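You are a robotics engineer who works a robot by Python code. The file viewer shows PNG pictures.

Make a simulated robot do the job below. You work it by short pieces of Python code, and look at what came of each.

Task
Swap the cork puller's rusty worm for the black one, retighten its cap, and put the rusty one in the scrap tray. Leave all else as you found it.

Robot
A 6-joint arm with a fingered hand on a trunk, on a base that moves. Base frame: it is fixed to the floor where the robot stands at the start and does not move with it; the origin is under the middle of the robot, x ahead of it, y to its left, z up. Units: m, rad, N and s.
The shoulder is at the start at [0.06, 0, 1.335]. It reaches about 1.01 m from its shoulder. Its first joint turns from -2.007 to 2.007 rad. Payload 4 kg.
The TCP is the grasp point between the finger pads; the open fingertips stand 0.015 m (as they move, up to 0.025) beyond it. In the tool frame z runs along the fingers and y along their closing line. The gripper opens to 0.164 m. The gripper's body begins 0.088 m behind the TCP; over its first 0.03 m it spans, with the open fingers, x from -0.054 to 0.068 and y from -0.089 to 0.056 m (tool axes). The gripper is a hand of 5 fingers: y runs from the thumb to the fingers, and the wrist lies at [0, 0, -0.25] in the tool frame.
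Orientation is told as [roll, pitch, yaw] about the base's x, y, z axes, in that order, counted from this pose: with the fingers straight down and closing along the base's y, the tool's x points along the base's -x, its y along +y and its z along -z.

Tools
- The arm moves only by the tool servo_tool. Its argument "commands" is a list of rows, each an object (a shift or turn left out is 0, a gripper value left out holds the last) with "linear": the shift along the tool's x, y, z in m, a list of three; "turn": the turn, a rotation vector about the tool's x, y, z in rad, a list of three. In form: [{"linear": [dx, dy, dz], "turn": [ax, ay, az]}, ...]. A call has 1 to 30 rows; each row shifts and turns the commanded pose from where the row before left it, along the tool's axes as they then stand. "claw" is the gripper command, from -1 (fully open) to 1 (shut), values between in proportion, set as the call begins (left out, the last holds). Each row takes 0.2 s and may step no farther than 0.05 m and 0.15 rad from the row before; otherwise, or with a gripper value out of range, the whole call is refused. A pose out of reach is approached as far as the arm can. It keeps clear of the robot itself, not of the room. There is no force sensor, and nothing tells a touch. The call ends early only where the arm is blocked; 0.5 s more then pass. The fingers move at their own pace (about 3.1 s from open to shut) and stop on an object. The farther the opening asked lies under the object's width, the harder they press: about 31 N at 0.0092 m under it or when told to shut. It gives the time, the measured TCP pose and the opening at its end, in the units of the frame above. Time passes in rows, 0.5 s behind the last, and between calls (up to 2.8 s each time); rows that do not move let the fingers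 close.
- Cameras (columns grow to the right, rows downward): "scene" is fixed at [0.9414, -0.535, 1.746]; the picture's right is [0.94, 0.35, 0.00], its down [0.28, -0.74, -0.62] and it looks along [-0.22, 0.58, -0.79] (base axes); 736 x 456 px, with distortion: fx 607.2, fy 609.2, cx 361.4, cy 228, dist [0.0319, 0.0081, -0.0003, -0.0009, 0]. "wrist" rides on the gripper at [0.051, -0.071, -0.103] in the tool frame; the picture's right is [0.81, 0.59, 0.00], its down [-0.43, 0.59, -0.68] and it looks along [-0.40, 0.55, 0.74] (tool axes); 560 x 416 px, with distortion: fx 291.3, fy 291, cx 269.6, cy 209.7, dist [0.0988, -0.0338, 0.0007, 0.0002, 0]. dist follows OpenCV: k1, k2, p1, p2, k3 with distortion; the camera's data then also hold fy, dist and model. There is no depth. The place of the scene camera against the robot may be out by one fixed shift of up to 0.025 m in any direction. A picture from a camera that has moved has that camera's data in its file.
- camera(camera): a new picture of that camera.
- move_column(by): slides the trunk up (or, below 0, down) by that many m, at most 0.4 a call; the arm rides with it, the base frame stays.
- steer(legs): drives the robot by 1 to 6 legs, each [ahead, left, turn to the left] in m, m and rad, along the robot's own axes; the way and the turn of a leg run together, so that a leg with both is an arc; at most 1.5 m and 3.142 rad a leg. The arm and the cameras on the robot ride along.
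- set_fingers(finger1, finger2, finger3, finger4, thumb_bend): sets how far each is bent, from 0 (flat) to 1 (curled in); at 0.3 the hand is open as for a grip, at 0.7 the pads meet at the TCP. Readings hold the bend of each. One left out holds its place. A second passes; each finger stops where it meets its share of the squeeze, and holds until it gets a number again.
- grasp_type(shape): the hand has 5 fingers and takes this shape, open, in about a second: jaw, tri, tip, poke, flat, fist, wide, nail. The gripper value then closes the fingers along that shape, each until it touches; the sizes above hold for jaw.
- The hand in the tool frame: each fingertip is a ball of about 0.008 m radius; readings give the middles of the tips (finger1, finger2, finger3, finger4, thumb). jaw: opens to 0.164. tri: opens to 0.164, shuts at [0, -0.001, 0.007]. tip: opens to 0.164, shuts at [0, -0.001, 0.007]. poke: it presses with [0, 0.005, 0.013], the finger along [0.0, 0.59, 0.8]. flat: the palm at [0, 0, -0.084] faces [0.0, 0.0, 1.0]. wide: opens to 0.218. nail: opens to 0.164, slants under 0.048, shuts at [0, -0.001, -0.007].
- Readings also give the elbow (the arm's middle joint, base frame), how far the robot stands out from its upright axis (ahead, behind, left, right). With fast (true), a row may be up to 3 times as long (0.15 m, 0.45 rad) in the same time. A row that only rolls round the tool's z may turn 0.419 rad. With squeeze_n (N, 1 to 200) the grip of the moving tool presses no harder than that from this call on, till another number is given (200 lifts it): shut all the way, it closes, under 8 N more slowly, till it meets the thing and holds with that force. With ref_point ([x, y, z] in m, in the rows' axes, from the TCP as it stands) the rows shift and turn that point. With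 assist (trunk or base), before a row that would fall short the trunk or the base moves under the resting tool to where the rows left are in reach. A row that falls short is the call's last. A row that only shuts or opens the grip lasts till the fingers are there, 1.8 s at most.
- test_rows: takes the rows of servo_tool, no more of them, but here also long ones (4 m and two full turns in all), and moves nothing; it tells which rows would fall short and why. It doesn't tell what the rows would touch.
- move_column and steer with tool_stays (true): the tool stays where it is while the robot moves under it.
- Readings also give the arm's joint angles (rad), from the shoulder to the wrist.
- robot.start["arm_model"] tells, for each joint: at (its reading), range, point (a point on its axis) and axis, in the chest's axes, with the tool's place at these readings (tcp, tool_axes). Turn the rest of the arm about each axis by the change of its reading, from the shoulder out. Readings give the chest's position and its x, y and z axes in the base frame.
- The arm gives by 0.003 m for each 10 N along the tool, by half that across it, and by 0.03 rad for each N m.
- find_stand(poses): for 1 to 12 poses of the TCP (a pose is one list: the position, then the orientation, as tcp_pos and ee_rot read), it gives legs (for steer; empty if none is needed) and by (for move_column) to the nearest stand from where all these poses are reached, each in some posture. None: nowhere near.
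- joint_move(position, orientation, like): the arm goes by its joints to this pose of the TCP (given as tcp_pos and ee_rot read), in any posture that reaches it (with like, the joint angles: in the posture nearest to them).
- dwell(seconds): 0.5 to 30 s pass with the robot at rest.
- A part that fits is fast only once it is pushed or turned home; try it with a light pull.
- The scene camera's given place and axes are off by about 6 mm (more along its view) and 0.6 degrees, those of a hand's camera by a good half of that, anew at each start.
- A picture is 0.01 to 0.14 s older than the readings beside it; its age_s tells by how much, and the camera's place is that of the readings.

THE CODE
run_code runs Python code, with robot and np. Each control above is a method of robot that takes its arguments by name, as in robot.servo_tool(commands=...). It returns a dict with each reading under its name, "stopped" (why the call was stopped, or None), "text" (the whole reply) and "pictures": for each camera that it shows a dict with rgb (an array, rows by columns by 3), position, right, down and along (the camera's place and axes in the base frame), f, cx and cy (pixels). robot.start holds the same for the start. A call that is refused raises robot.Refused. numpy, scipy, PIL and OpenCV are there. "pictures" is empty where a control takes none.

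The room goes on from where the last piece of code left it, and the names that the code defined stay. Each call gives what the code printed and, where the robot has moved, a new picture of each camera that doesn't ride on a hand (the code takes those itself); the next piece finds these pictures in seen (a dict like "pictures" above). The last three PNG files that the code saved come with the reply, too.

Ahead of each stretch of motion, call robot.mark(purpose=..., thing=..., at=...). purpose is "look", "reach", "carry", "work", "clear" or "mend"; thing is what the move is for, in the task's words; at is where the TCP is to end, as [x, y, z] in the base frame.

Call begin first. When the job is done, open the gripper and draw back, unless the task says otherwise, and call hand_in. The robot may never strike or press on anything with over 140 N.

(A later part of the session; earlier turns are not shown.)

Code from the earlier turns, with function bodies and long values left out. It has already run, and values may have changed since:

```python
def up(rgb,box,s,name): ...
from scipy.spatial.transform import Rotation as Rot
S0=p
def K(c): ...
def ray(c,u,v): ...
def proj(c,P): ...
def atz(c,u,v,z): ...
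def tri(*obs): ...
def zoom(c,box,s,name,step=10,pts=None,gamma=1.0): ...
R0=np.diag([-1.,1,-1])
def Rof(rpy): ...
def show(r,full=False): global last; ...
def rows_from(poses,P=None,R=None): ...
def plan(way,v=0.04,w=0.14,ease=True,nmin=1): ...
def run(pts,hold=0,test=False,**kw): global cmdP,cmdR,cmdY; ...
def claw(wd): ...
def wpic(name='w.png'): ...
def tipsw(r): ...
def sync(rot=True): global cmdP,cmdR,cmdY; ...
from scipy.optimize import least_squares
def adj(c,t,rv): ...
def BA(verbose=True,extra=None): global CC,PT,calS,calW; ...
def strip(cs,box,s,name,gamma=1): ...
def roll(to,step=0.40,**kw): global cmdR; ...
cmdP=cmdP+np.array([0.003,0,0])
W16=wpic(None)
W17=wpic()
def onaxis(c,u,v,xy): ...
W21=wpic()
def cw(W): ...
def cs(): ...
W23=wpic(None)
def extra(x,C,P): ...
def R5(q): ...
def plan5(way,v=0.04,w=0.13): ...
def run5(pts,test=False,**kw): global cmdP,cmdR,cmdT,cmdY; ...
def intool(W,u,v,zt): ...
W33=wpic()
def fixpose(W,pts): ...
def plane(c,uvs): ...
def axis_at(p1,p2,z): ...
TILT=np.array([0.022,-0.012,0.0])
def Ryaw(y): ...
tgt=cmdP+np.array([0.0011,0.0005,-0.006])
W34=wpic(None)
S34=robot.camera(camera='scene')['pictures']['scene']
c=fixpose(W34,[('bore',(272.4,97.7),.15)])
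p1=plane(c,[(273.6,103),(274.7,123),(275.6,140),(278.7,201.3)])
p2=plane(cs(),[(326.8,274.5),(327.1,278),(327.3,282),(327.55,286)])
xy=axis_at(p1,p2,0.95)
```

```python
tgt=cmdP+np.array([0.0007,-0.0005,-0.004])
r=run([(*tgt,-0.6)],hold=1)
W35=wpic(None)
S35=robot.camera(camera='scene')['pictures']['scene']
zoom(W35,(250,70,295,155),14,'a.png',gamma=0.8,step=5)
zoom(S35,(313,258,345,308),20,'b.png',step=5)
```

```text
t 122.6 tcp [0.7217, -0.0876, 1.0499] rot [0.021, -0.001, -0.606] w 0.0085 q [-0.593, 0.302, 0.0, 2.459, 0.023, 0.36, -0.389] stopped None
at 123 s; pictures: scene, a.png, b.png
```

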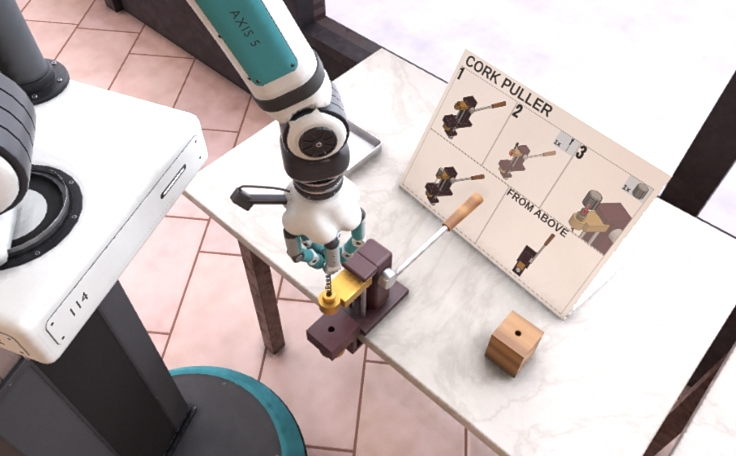

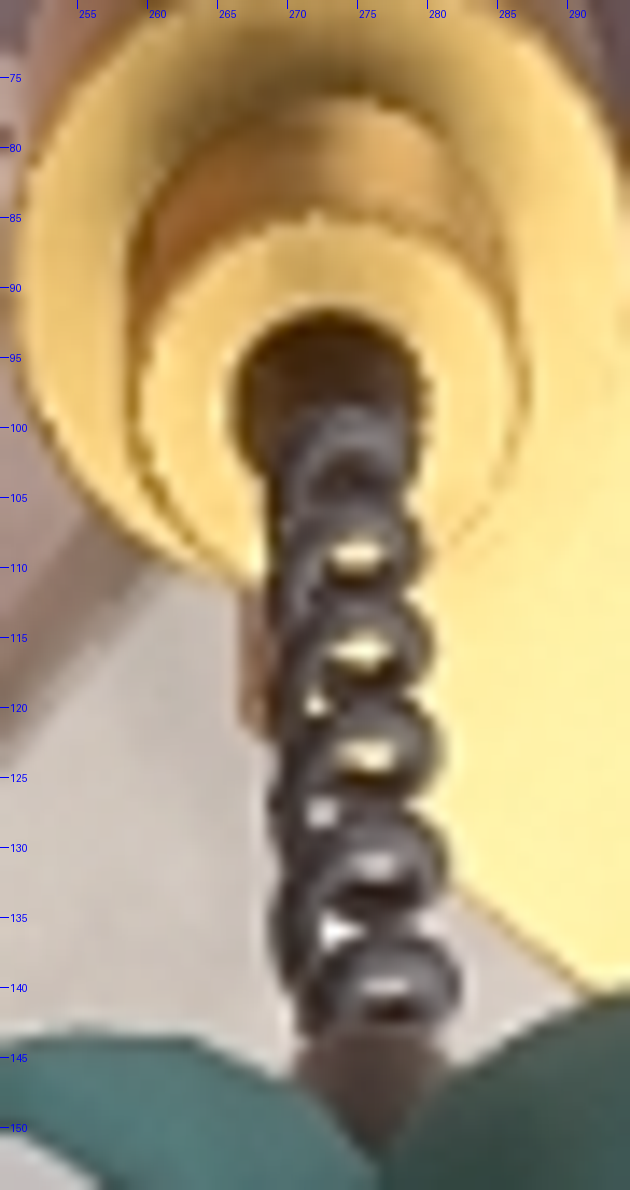

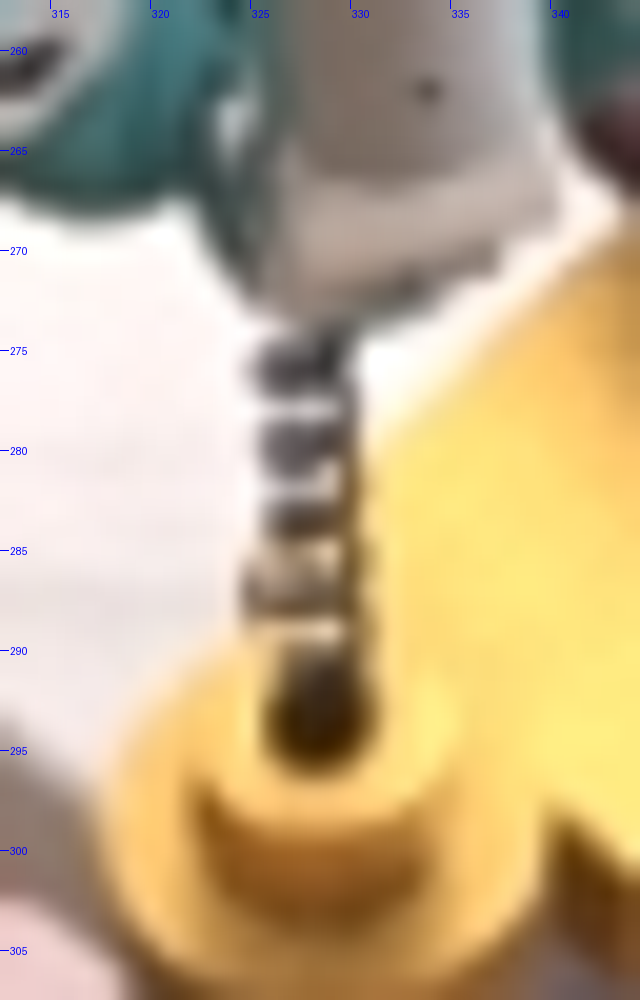

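```python
robot.mark(purpose='carry',thing="black worm",at=[0.7215,-0.0875,0.958])
a=cmdP+np.array([-0.0003,-0.0005,-0.001])
r=run([(*a,-0.6)]+[(a[0],a[1],a[2]-dz,-0.6) for dz in (0.003,0.006,0.009,0.012,0.015)])
W36=wpic(None)
S36=robot.camera(camera='scene')['pictures']['scene']
strip([W35,W36],(250,70,300,220),8,'a.png',gamma=0.8)
zoom(S36,(313,258,345,308),20,'b.png',step=5)
```

```text
t 124.1 tcp [0.722, -0.087, 1.0322] rot [0.021, -0.001, -0.606] w 0.0086 q [-0.593, 0.356, 0.0, 2.452, 0.024, 0.312, -0.393] stopped None
at 124 s; pictures: scene, a.png, b.png
```

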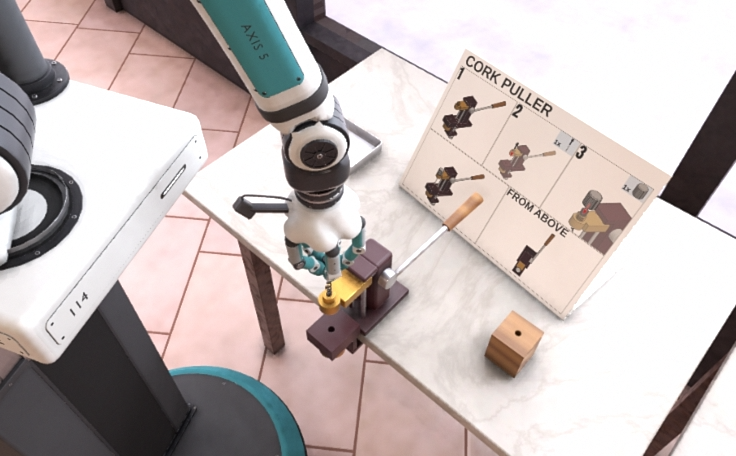

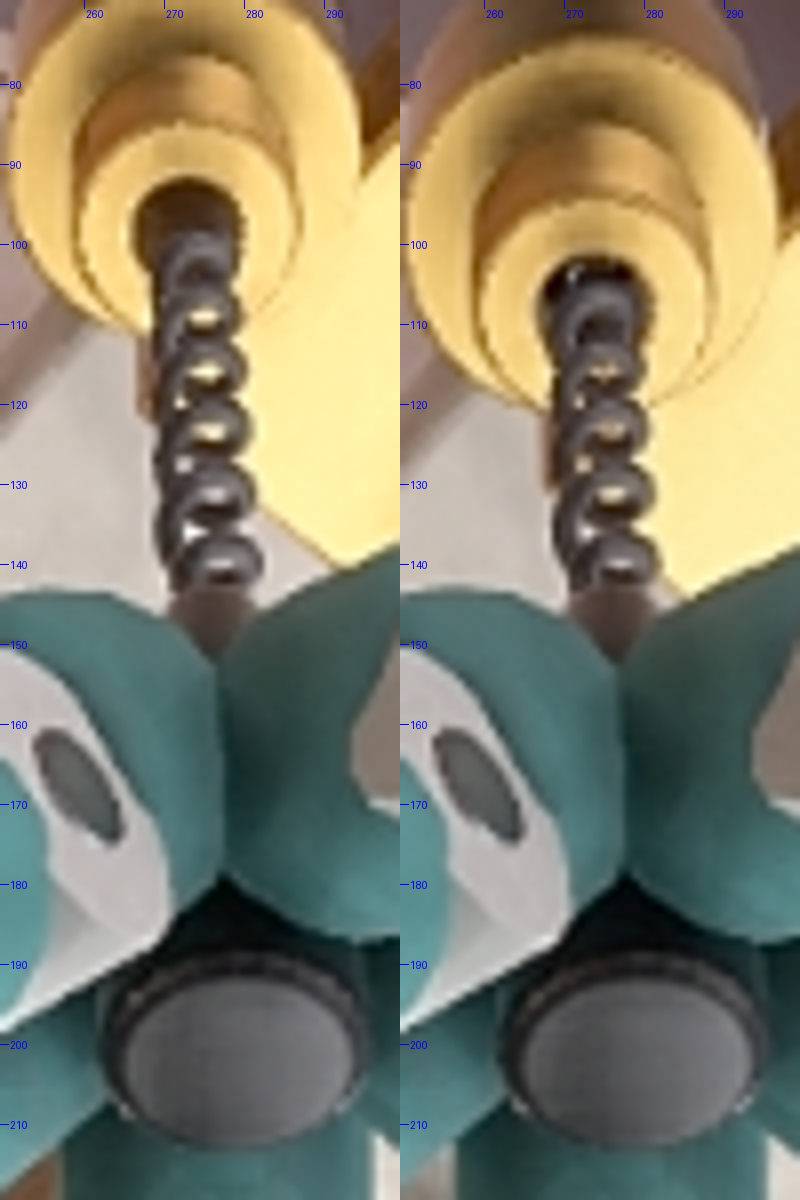

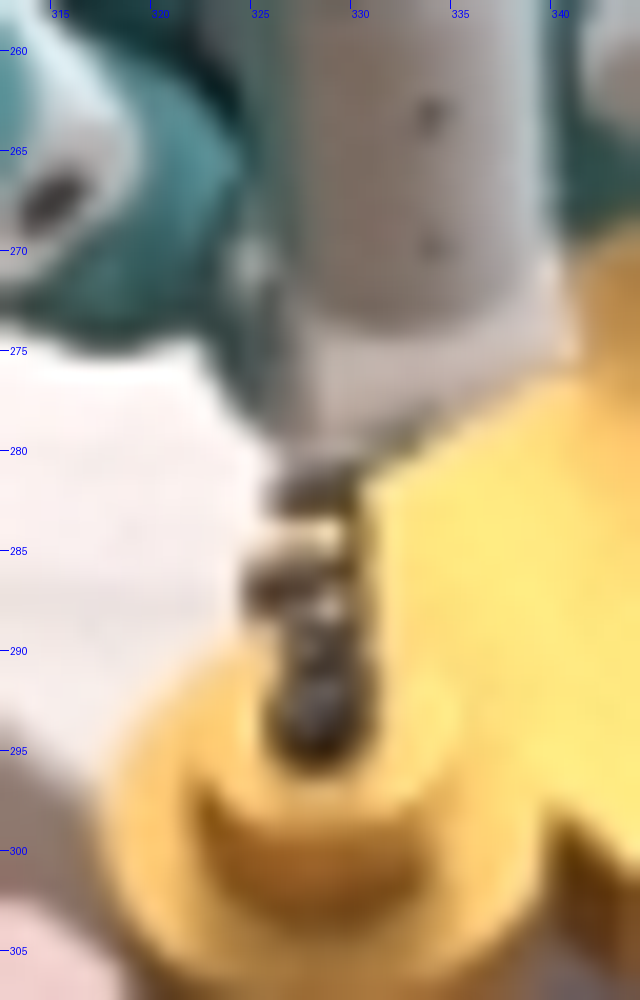

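```python
a=cmdP+np.array([-0.0007,-0.0002,0])
r=run(plan([(a[0],a[1],a[2]-0.01,-0.6),(a[0],a[1],0.976,-0.6)],v=0.007))
W37=wpic(None)
S37=robot.camera(camera='scene')['pictures']['scene']
strip([W36,W37],(245,70,305,220),8,'a.png',gamma=0.8)
zoom(S37,(305,270,355,340),14,'b.png',step=5)
```

```text
t 126.4 tcp [0.7226, -0.0889, 0.9764] rot [0.023, -0.003, -0.605] w 0.0089 q [-0.592, 0.543, 0.0, 2.417, 0.049, 0.159, -0.419] stopped None
at 126 s; pictures: scene, a.png, b.png
```

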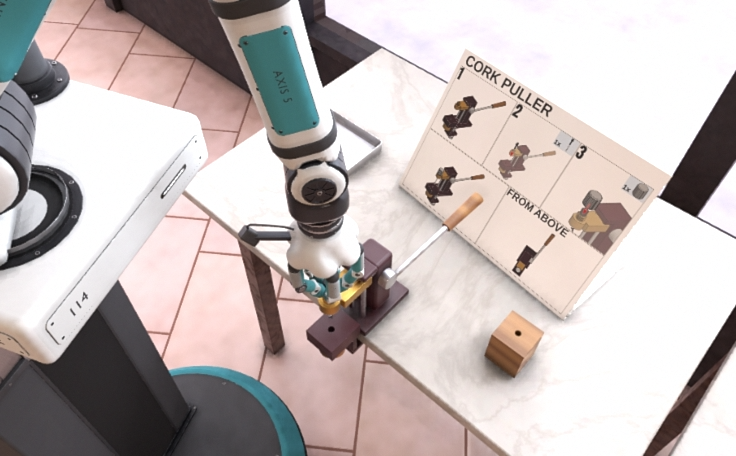

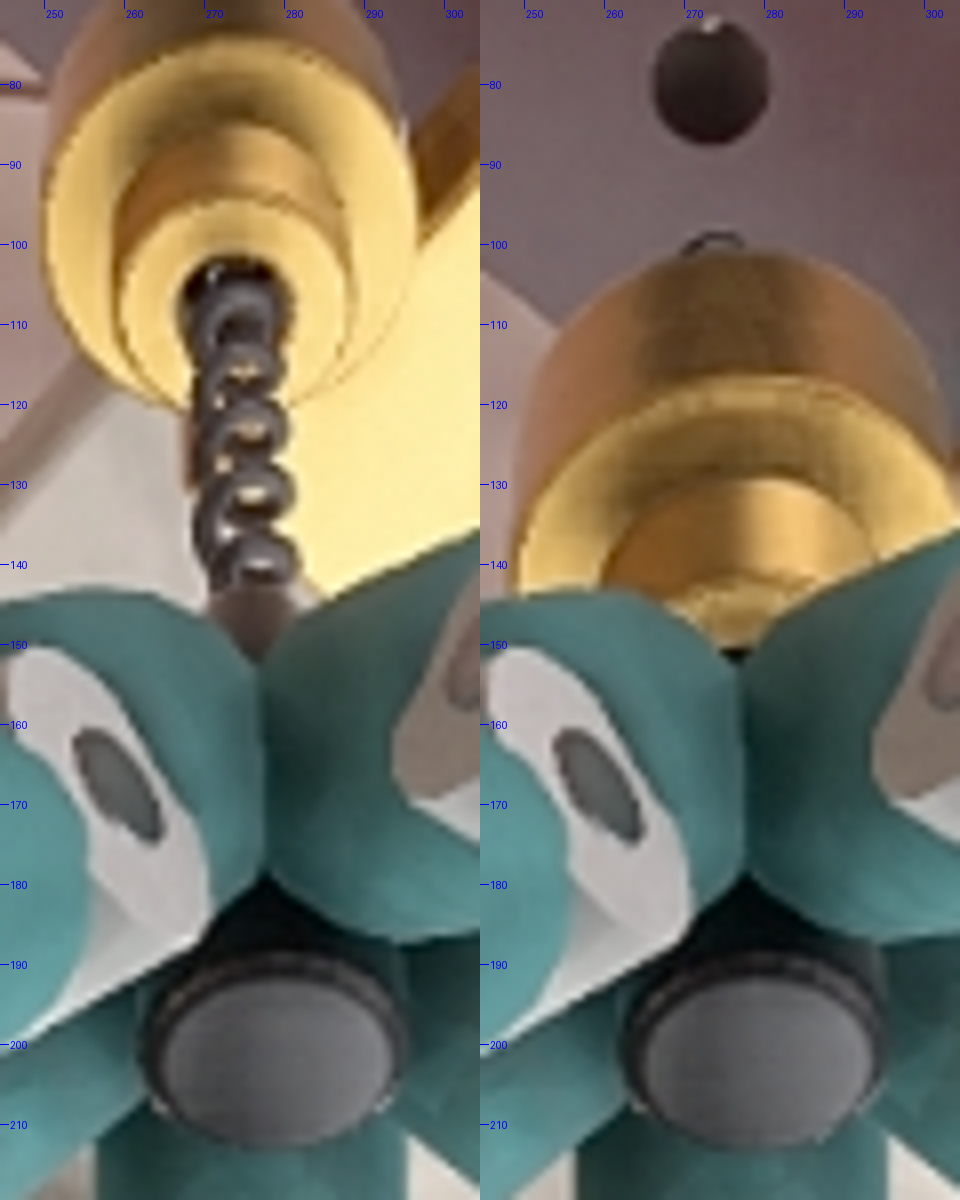

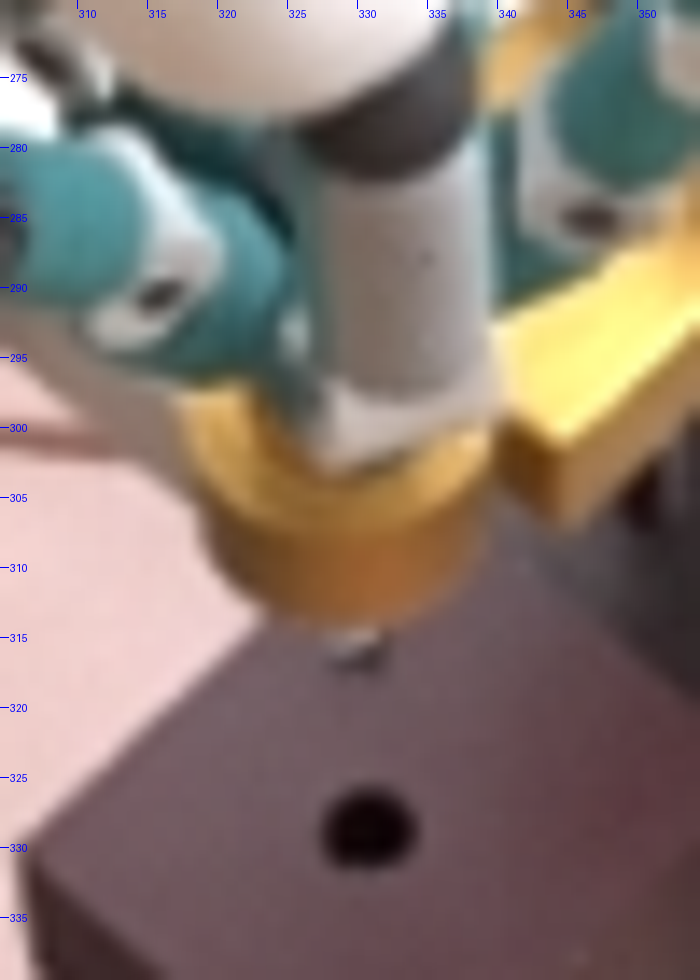

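```python
r=run(plan([(cmdP[0],cmdP[1],0.962,-0.6)],v=0.006).tolist()+[(cmdP[0],cmdP[1],z,-0.6) for z in (0.959,0.957,0.9555)])
W38=wpic(None)
S38=robot.camera(camera='scene')['pictures']['scene']
strip([W23,W37,W38],(245,70,305,220),7,'a.png',gamma=0.8)
strip([S0,S38],(310,290,355,340),14,'b.png')
```

```text
t 128.1 tcp [0.7212, -0.0871, 0.9558] rot [0.023, -0.003, -0.605] w 0.0087 q [-0.593, 0.611, 0.0, 2.398, 0.072, 0.11, -0.44] stopped None
at 128 s; pictures: scene, a.png, b.png
```

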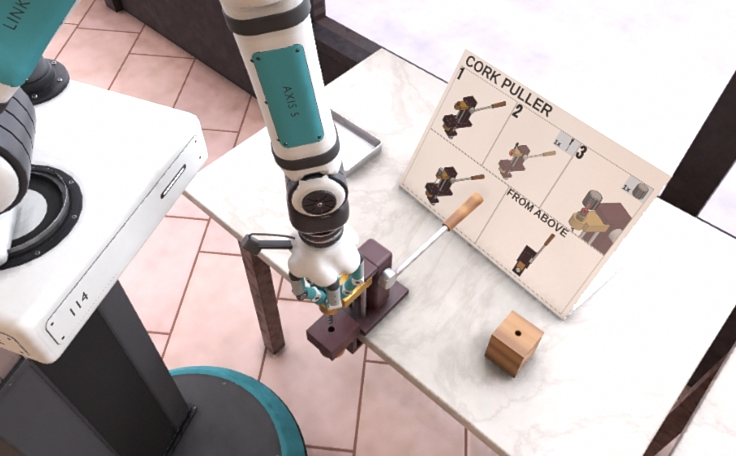

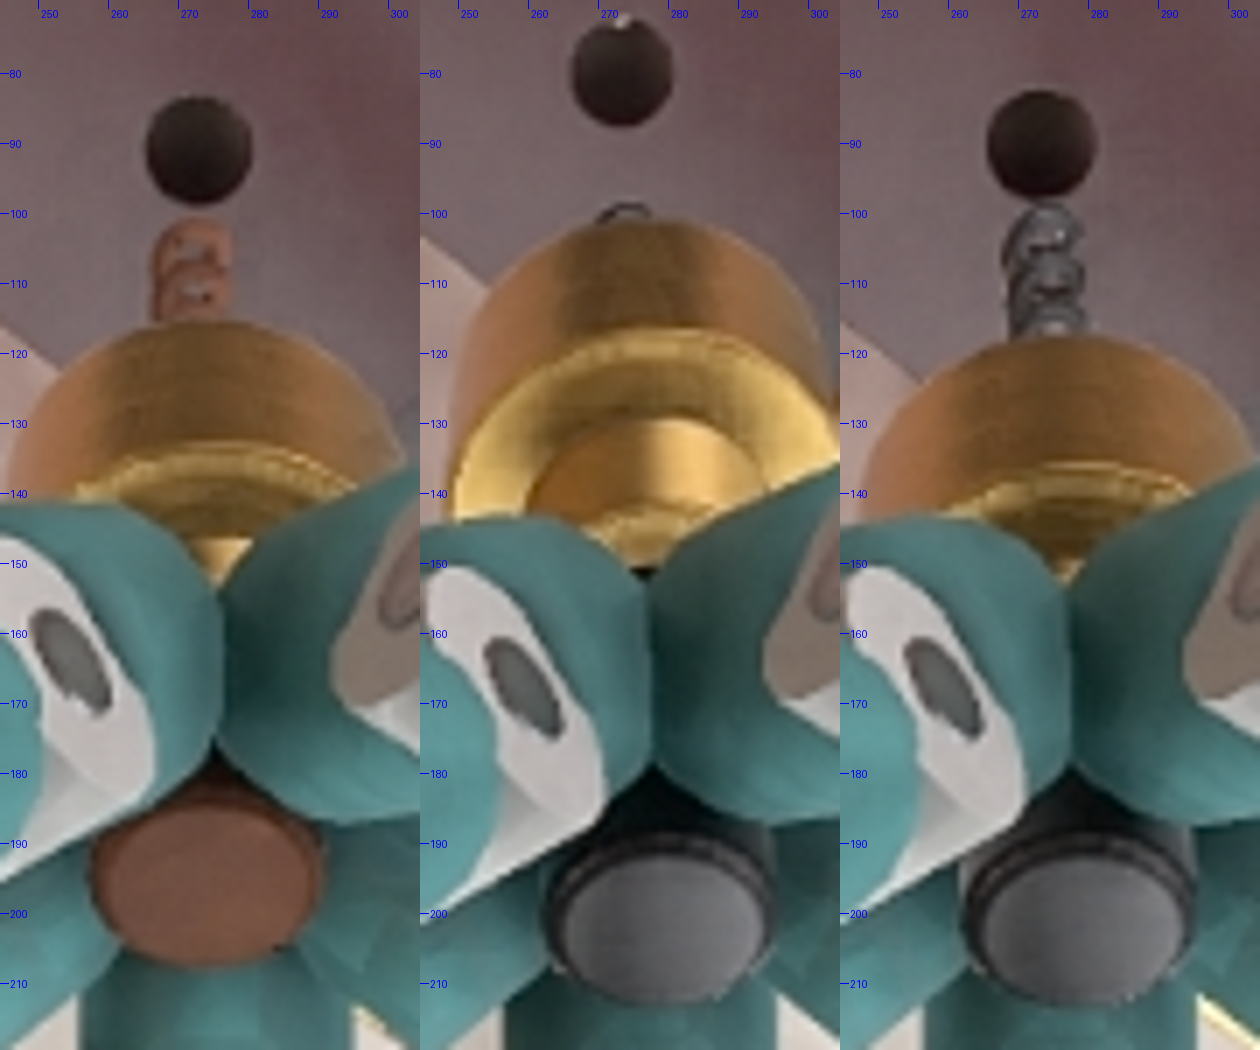

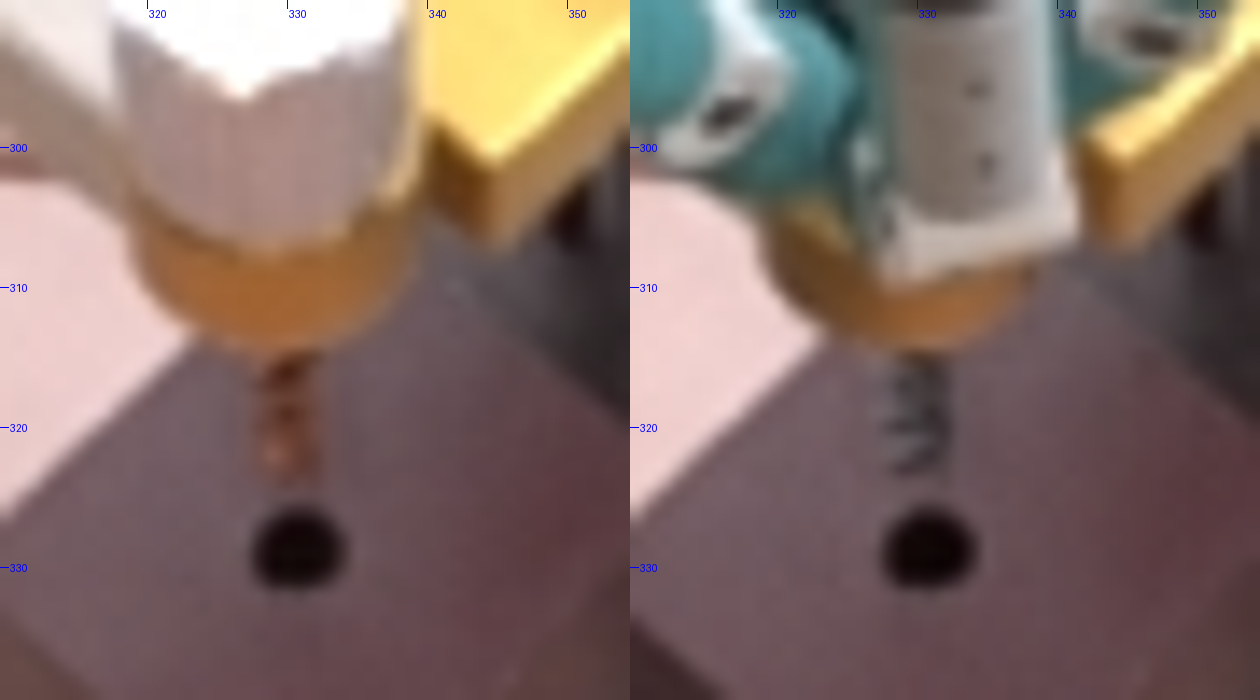

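```python
r=run([(cmdP[0],cmdP[1],z,-0.6) for z in (0.954,0.9525)])
W39=wpic(None)
robot.mark(purpose='clear',thing="black worm",at=[0.7215,-0.087,0.99])
r=run([(cmdP[0],cmdP[1],0.954,-0.6)]*2,claw=claw(0.048))
TILT=np.zeros(3)
r=run(plan([(0.7222,-0.0865,0.992,-0.6)],v=0.015))
W40=wpic(None)
strip([W38,W39],(245,70,305,220),7,'a.png',gamma=0.8)
strip([W21,W40],(240,60,310,180),8,'b.png',gamma=0.8)
```

```text
t 128.8 tcp [0.7212, -0.0876, 0.9552] rot [0.023, -0.003, -0.605] w 0.008 q [-0.593, 0.616, 0.0, 2.393, 0.072, 0.11, -0.44] stopped None
t 129.6 tcp [0.7224, -0.0871, 0.9549] rot [0.021, -0.001, -0.608] w 0.0111 q [-0.595, 0.616, 0.0, 2.393, 0.068, 0.11, -0.435] stopped None
t 130.9 tcp [0.7197, -0.0876, 0.9899] rot [0.002, 0.002, -0.606] w 0.0485 q [-0.6, 0.501, 0.0, 2.416, 0.012, 0.223, -0.374] stopped None
at 131 s; pictures: scene, a.png, b.png
```

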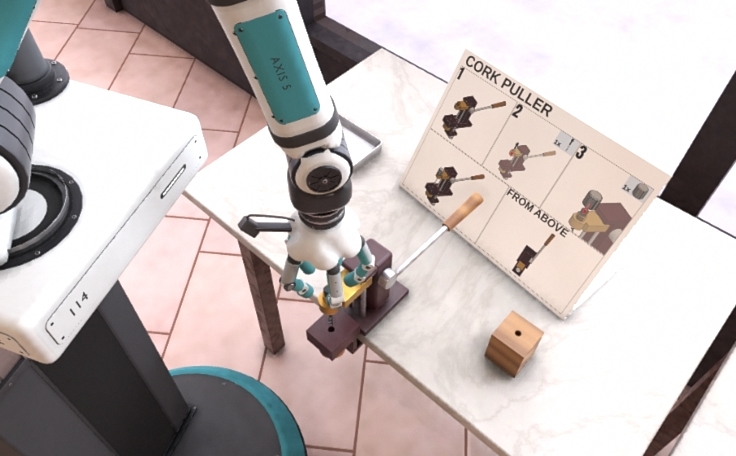

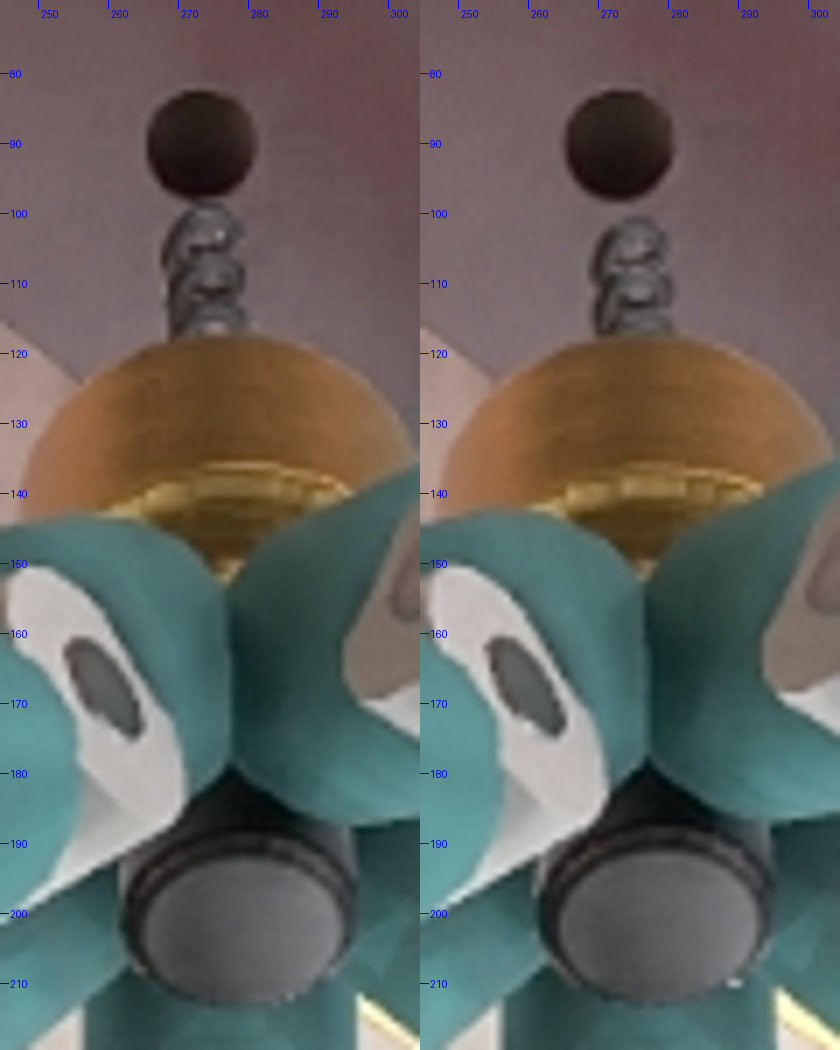

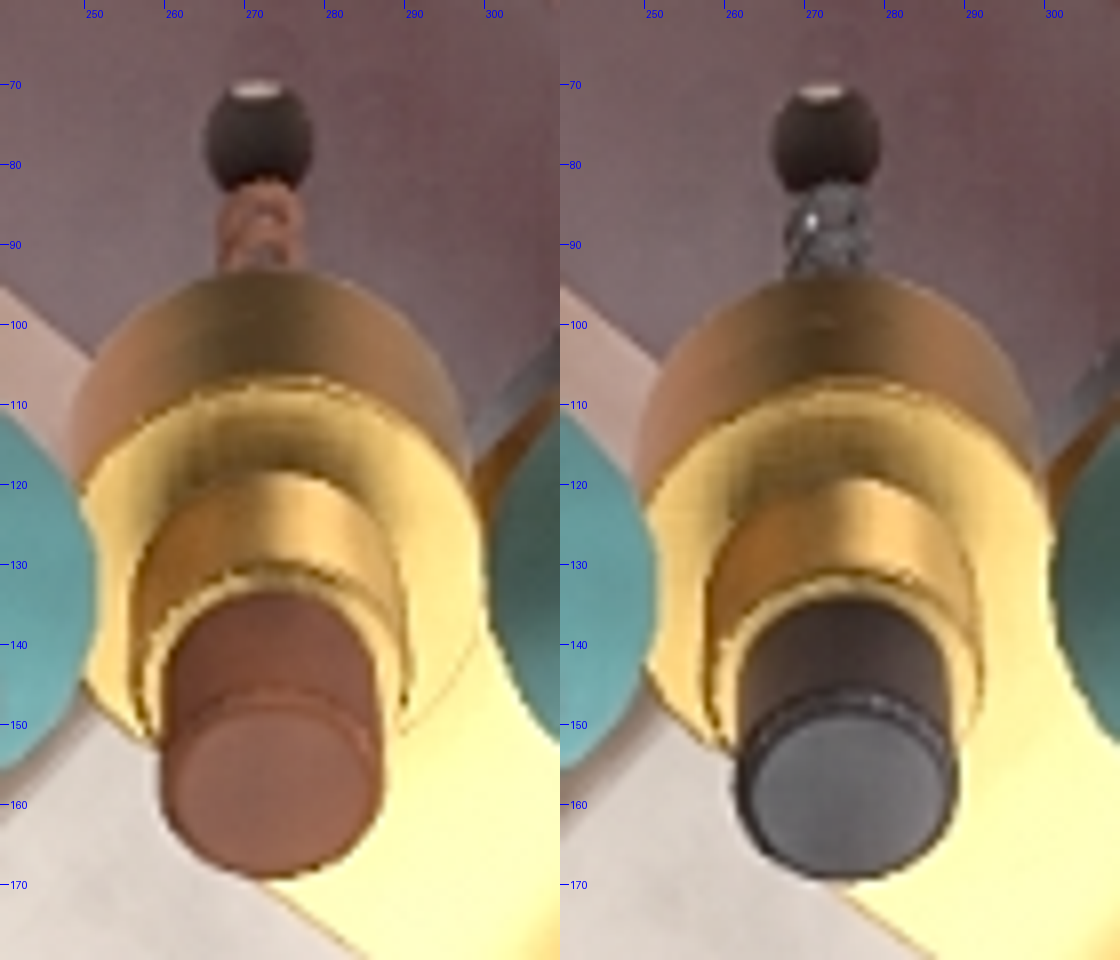

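```python
Sx=seen['scene']
zoom(Sx,(298,215,338,255),16,'b.png',step=5)
print(atz(cs(),316.3,229.2,0.8315))
robot.mark(purpose='reach',thing="cork puller's cap",at=[0.6132,0.099,0.823])
r=run(plan([(0.68,-0.025,1.008,-0.4),(0.628,0.07,0.96,0.05),(0.6145,0.0995,0.862,0.45)],v=0.032),claw=claw(0.058))
W41=wpic(None)
zoom(W41,(220,80,340,220),8,'a.png')
```

```text
[0.6154 0.0997 0.8315]
t 133.7 tcp [0.6142, 0.0983, 0.8615] rot [-0.004, 0.003, 0.446] w 0.0583 q [-1.148, 0.958, 0.0, 2.033, -0.012, 0.154, -0.853] stopped None
at 134 s; pictures: scene, b.png, a.png
```

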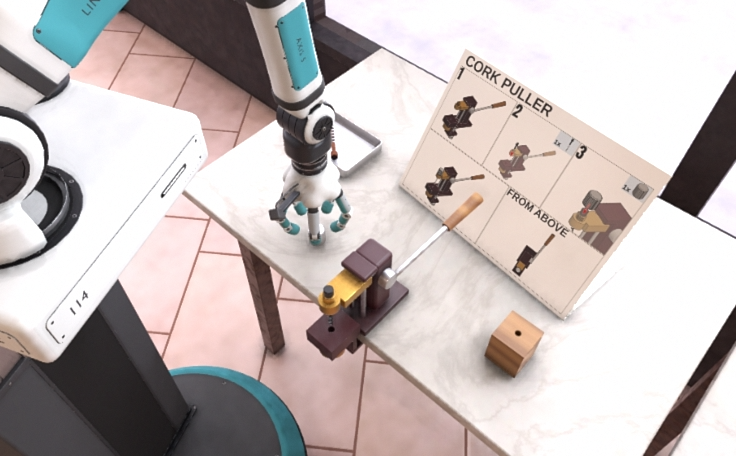

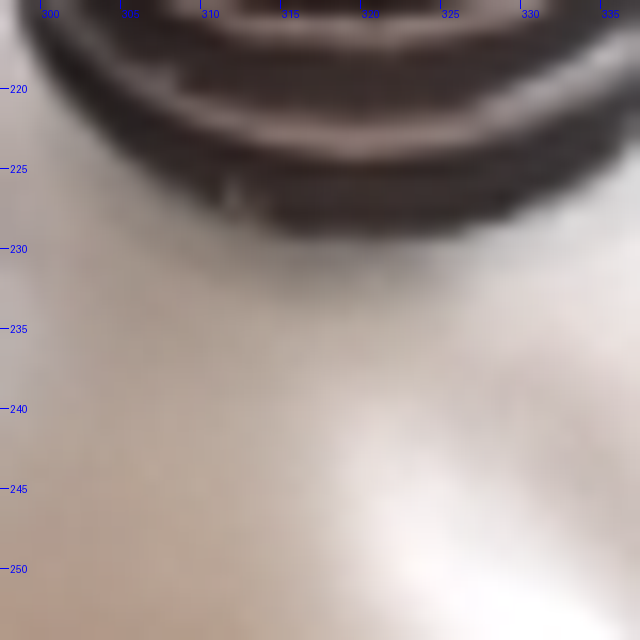

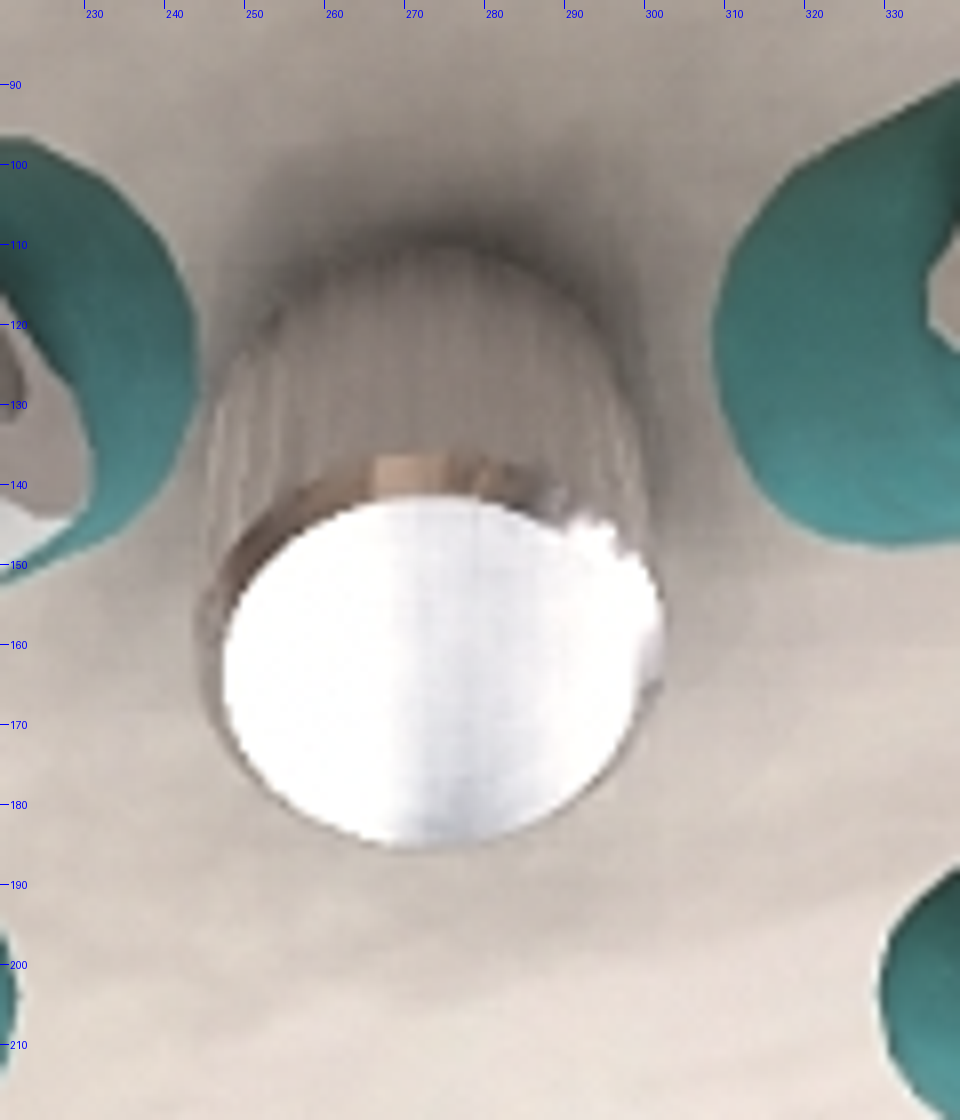

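```python
Pc=atz(cw(W41),273.3,163.4,0.8315); print(Pc, Pc-W41['tcp'])
d=(Pc-W41['tcp'])[:2]
r=run(plan([(cmdP[0]+d[0],cmdP[1]+d[1],0.8245,0.45)],v=0.014),claw=claw(0.05))
W42=wpic(None)
strip([W16,W42],(230,110,330,250),6,'a.png')
```

```text
[0.6128 0.0987 0.8315] [-0.0014  0.0004 -0.03  ]
t 135.0 tcp [0.6111, 0.0985, 0.823] rot [-0.006, 0.004, 0.444] w 0.0489 q [-1.152, 1.065, 0.0, 1.969, -0.017, 0.113, -0.843] stopped None
at 135 s; pictures: scene, a.png
```

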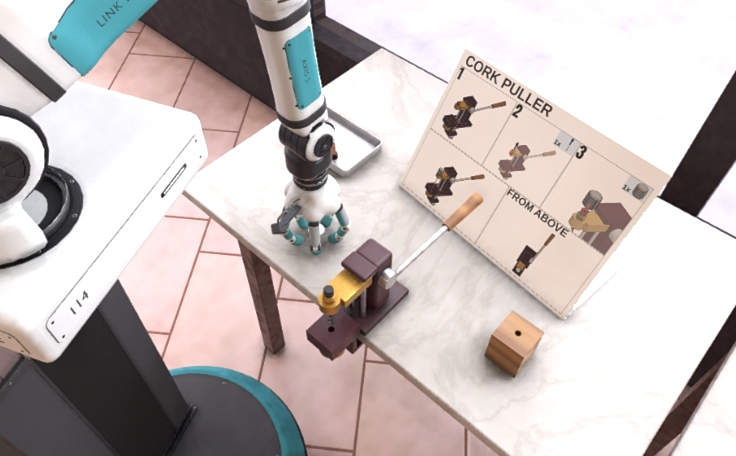

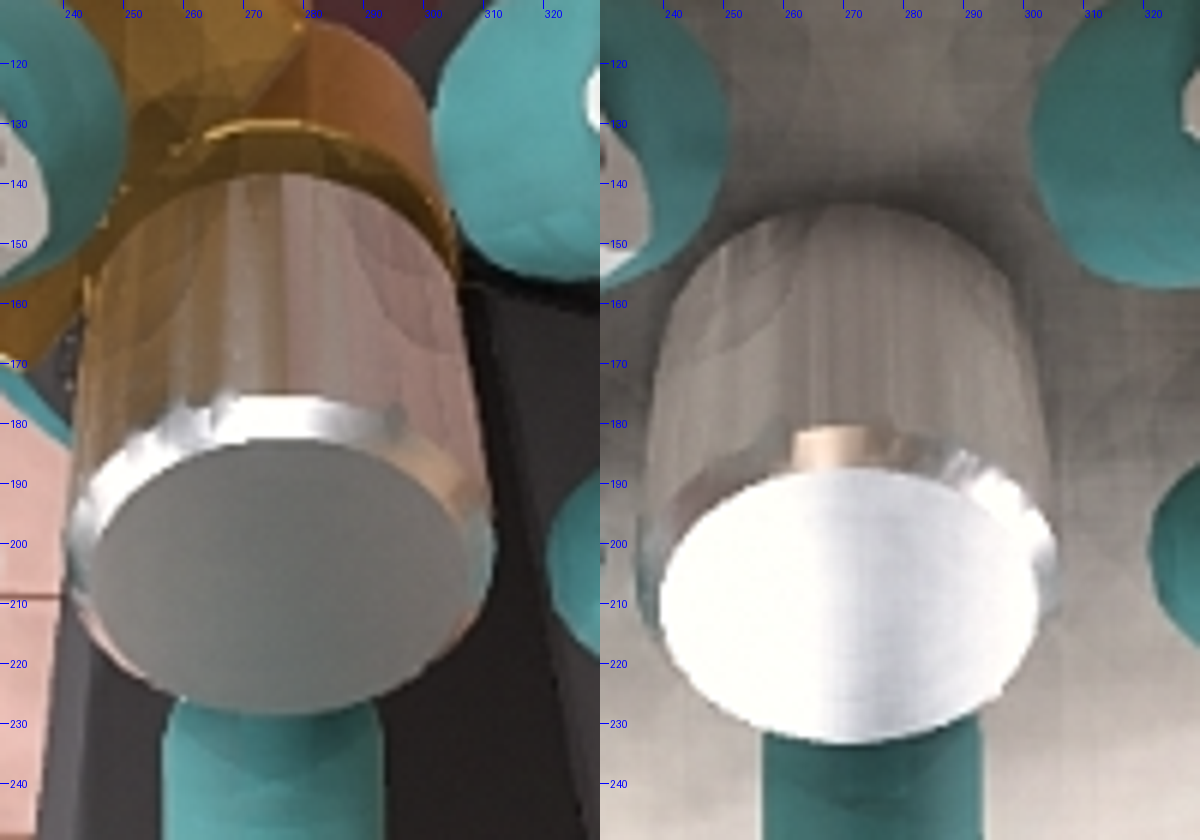

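```python
r=run([(cmdP[0]+0.002,cmdP[1]+0.0005,cmdP[2],0.45)],hold=3,claw=1.0,squeeze_n=200)
print(r['fingertips'])
W43=wpic(None)
assert r['gripper_width']>0.02
robot.mark(purpose='carry',thing="cork puller's cap",at=[0.7215,-0.0864,0.995])
r=run(plan([(cmdP[0],cmdP[1],0.87,0.55),(0.625,0.07,0.975,1.1),(0.675,-0.02,1.02,1.6),(0.7225,-0.086,0.999,1.93)],v=0.03))
W44=wpic()
S44=robot.camera(camera='scene')['pictures']['scene']
strip([W17,W43,W44],(238,60,313,240),5,'a.png',gamma=0.8)
zoom(S44,(300,245,365,320),12,'b.png',step=5)
```

```text
t 136.3 tcp [0.6138, 0.0983, 0.8221] rot [-0.006, 0.004, 0.444] w 0.0282 q [-1.148, 1.066, 0.0, 1.963, -0.017, 0.115, -0.846] stopped None
[[0.0197, -0.0074, 0.0076], [0.0129, 0.0181, 0.0069], [-0.0137, 0.0185, 0.007], [-0.0213, -0.0069, 0.0068], [0.0001, -0.0226, 0.0068]]
t 139.6 tcp [0.722, -0.0866, 0.9979] rot [0.0, 0.005, 1.927] w 0.0268 q [-0.606, 0.473, 0.0, 2.417, -0.019, 0.248, -2.871] stopped None
at 140 s; pictures: scene, w.png, a.png, b.png
```

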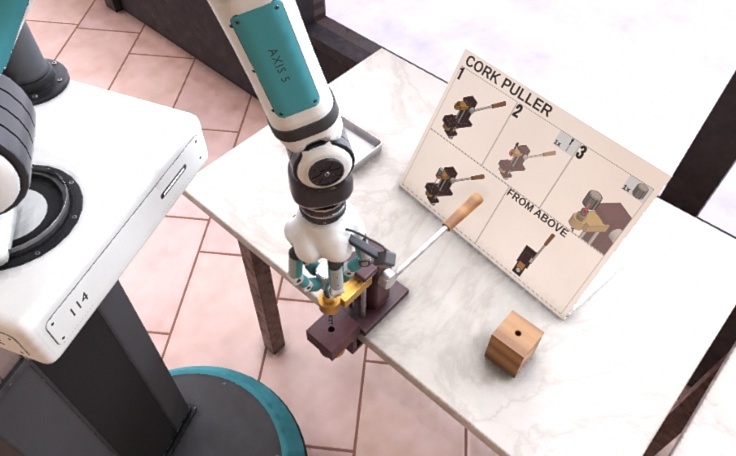

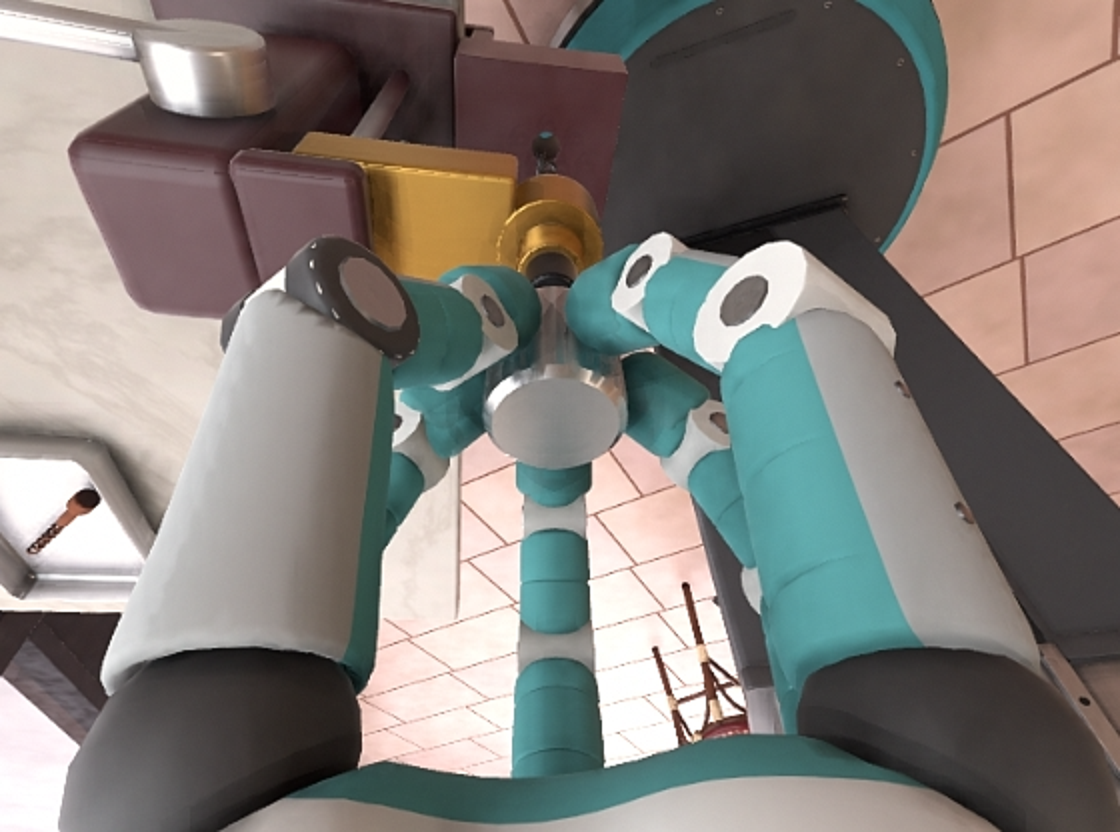

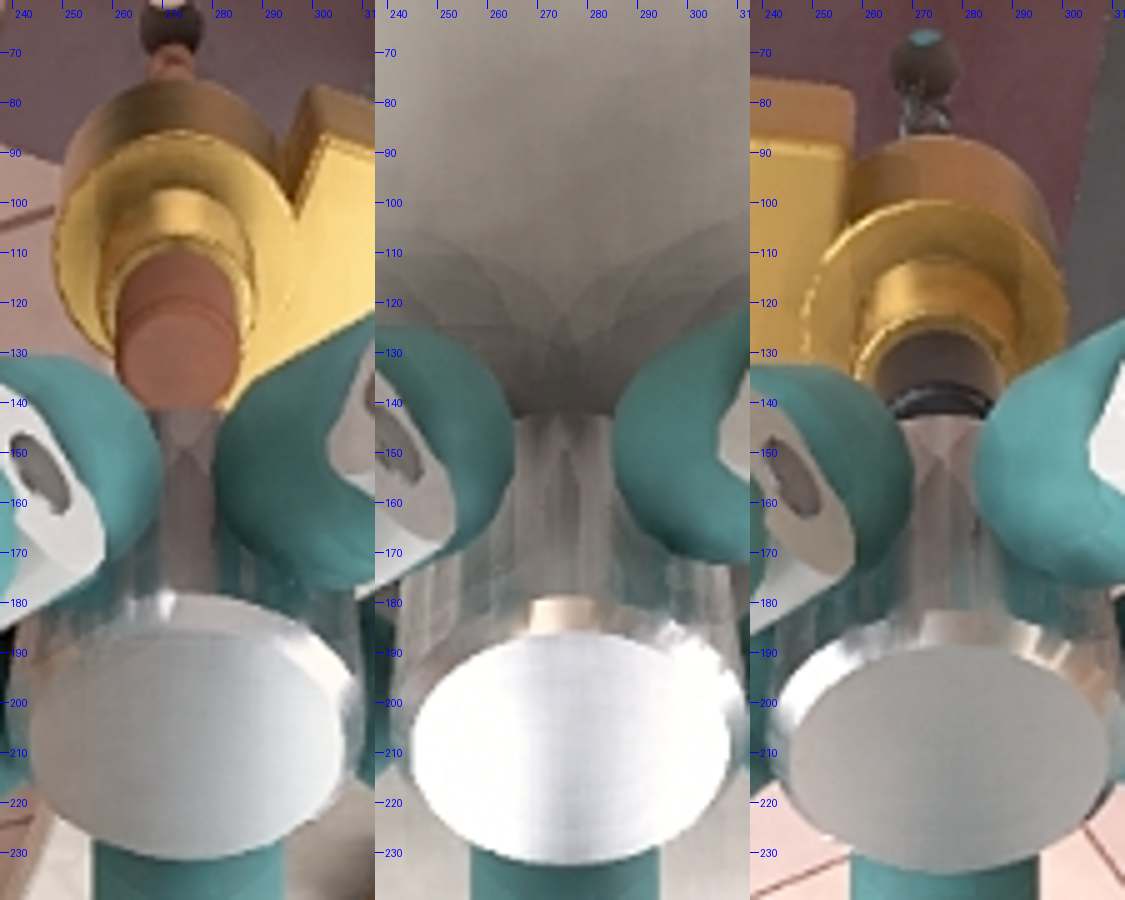

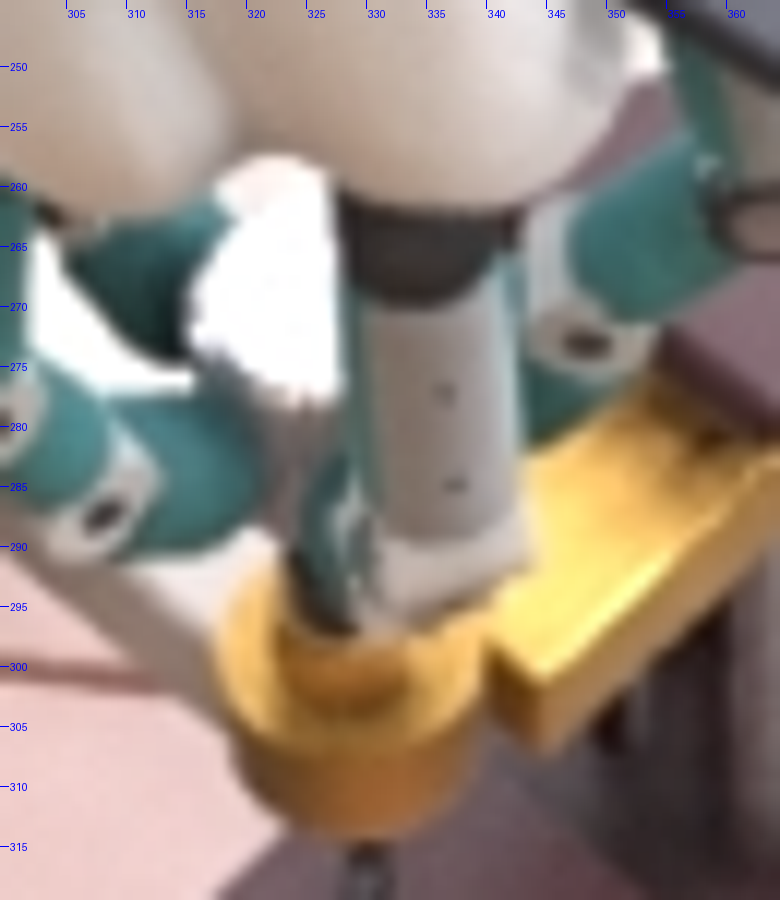

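```python
def fitcircle(c,uvs,z):
    P=np.array([atz(c,u,v,z)[:2] for u,v in uvs]); A=np.c_[2*P,np.ones(len(P))]; s=np.linalg.lstsq(A,(P**2).sum(1),rcond=None)[0]
    return s[:2],np.sqrt(s[2]+s[:2]@s[:2])
zoom(W44,(238,60,318,150),12,'a.png',gamma=0.8,step=5)
strip([W16,W44],(236,170,320,240),8,'b.png',gamma=0.9)
```

```text
at 140 s; pictures: a.png, b.png
```

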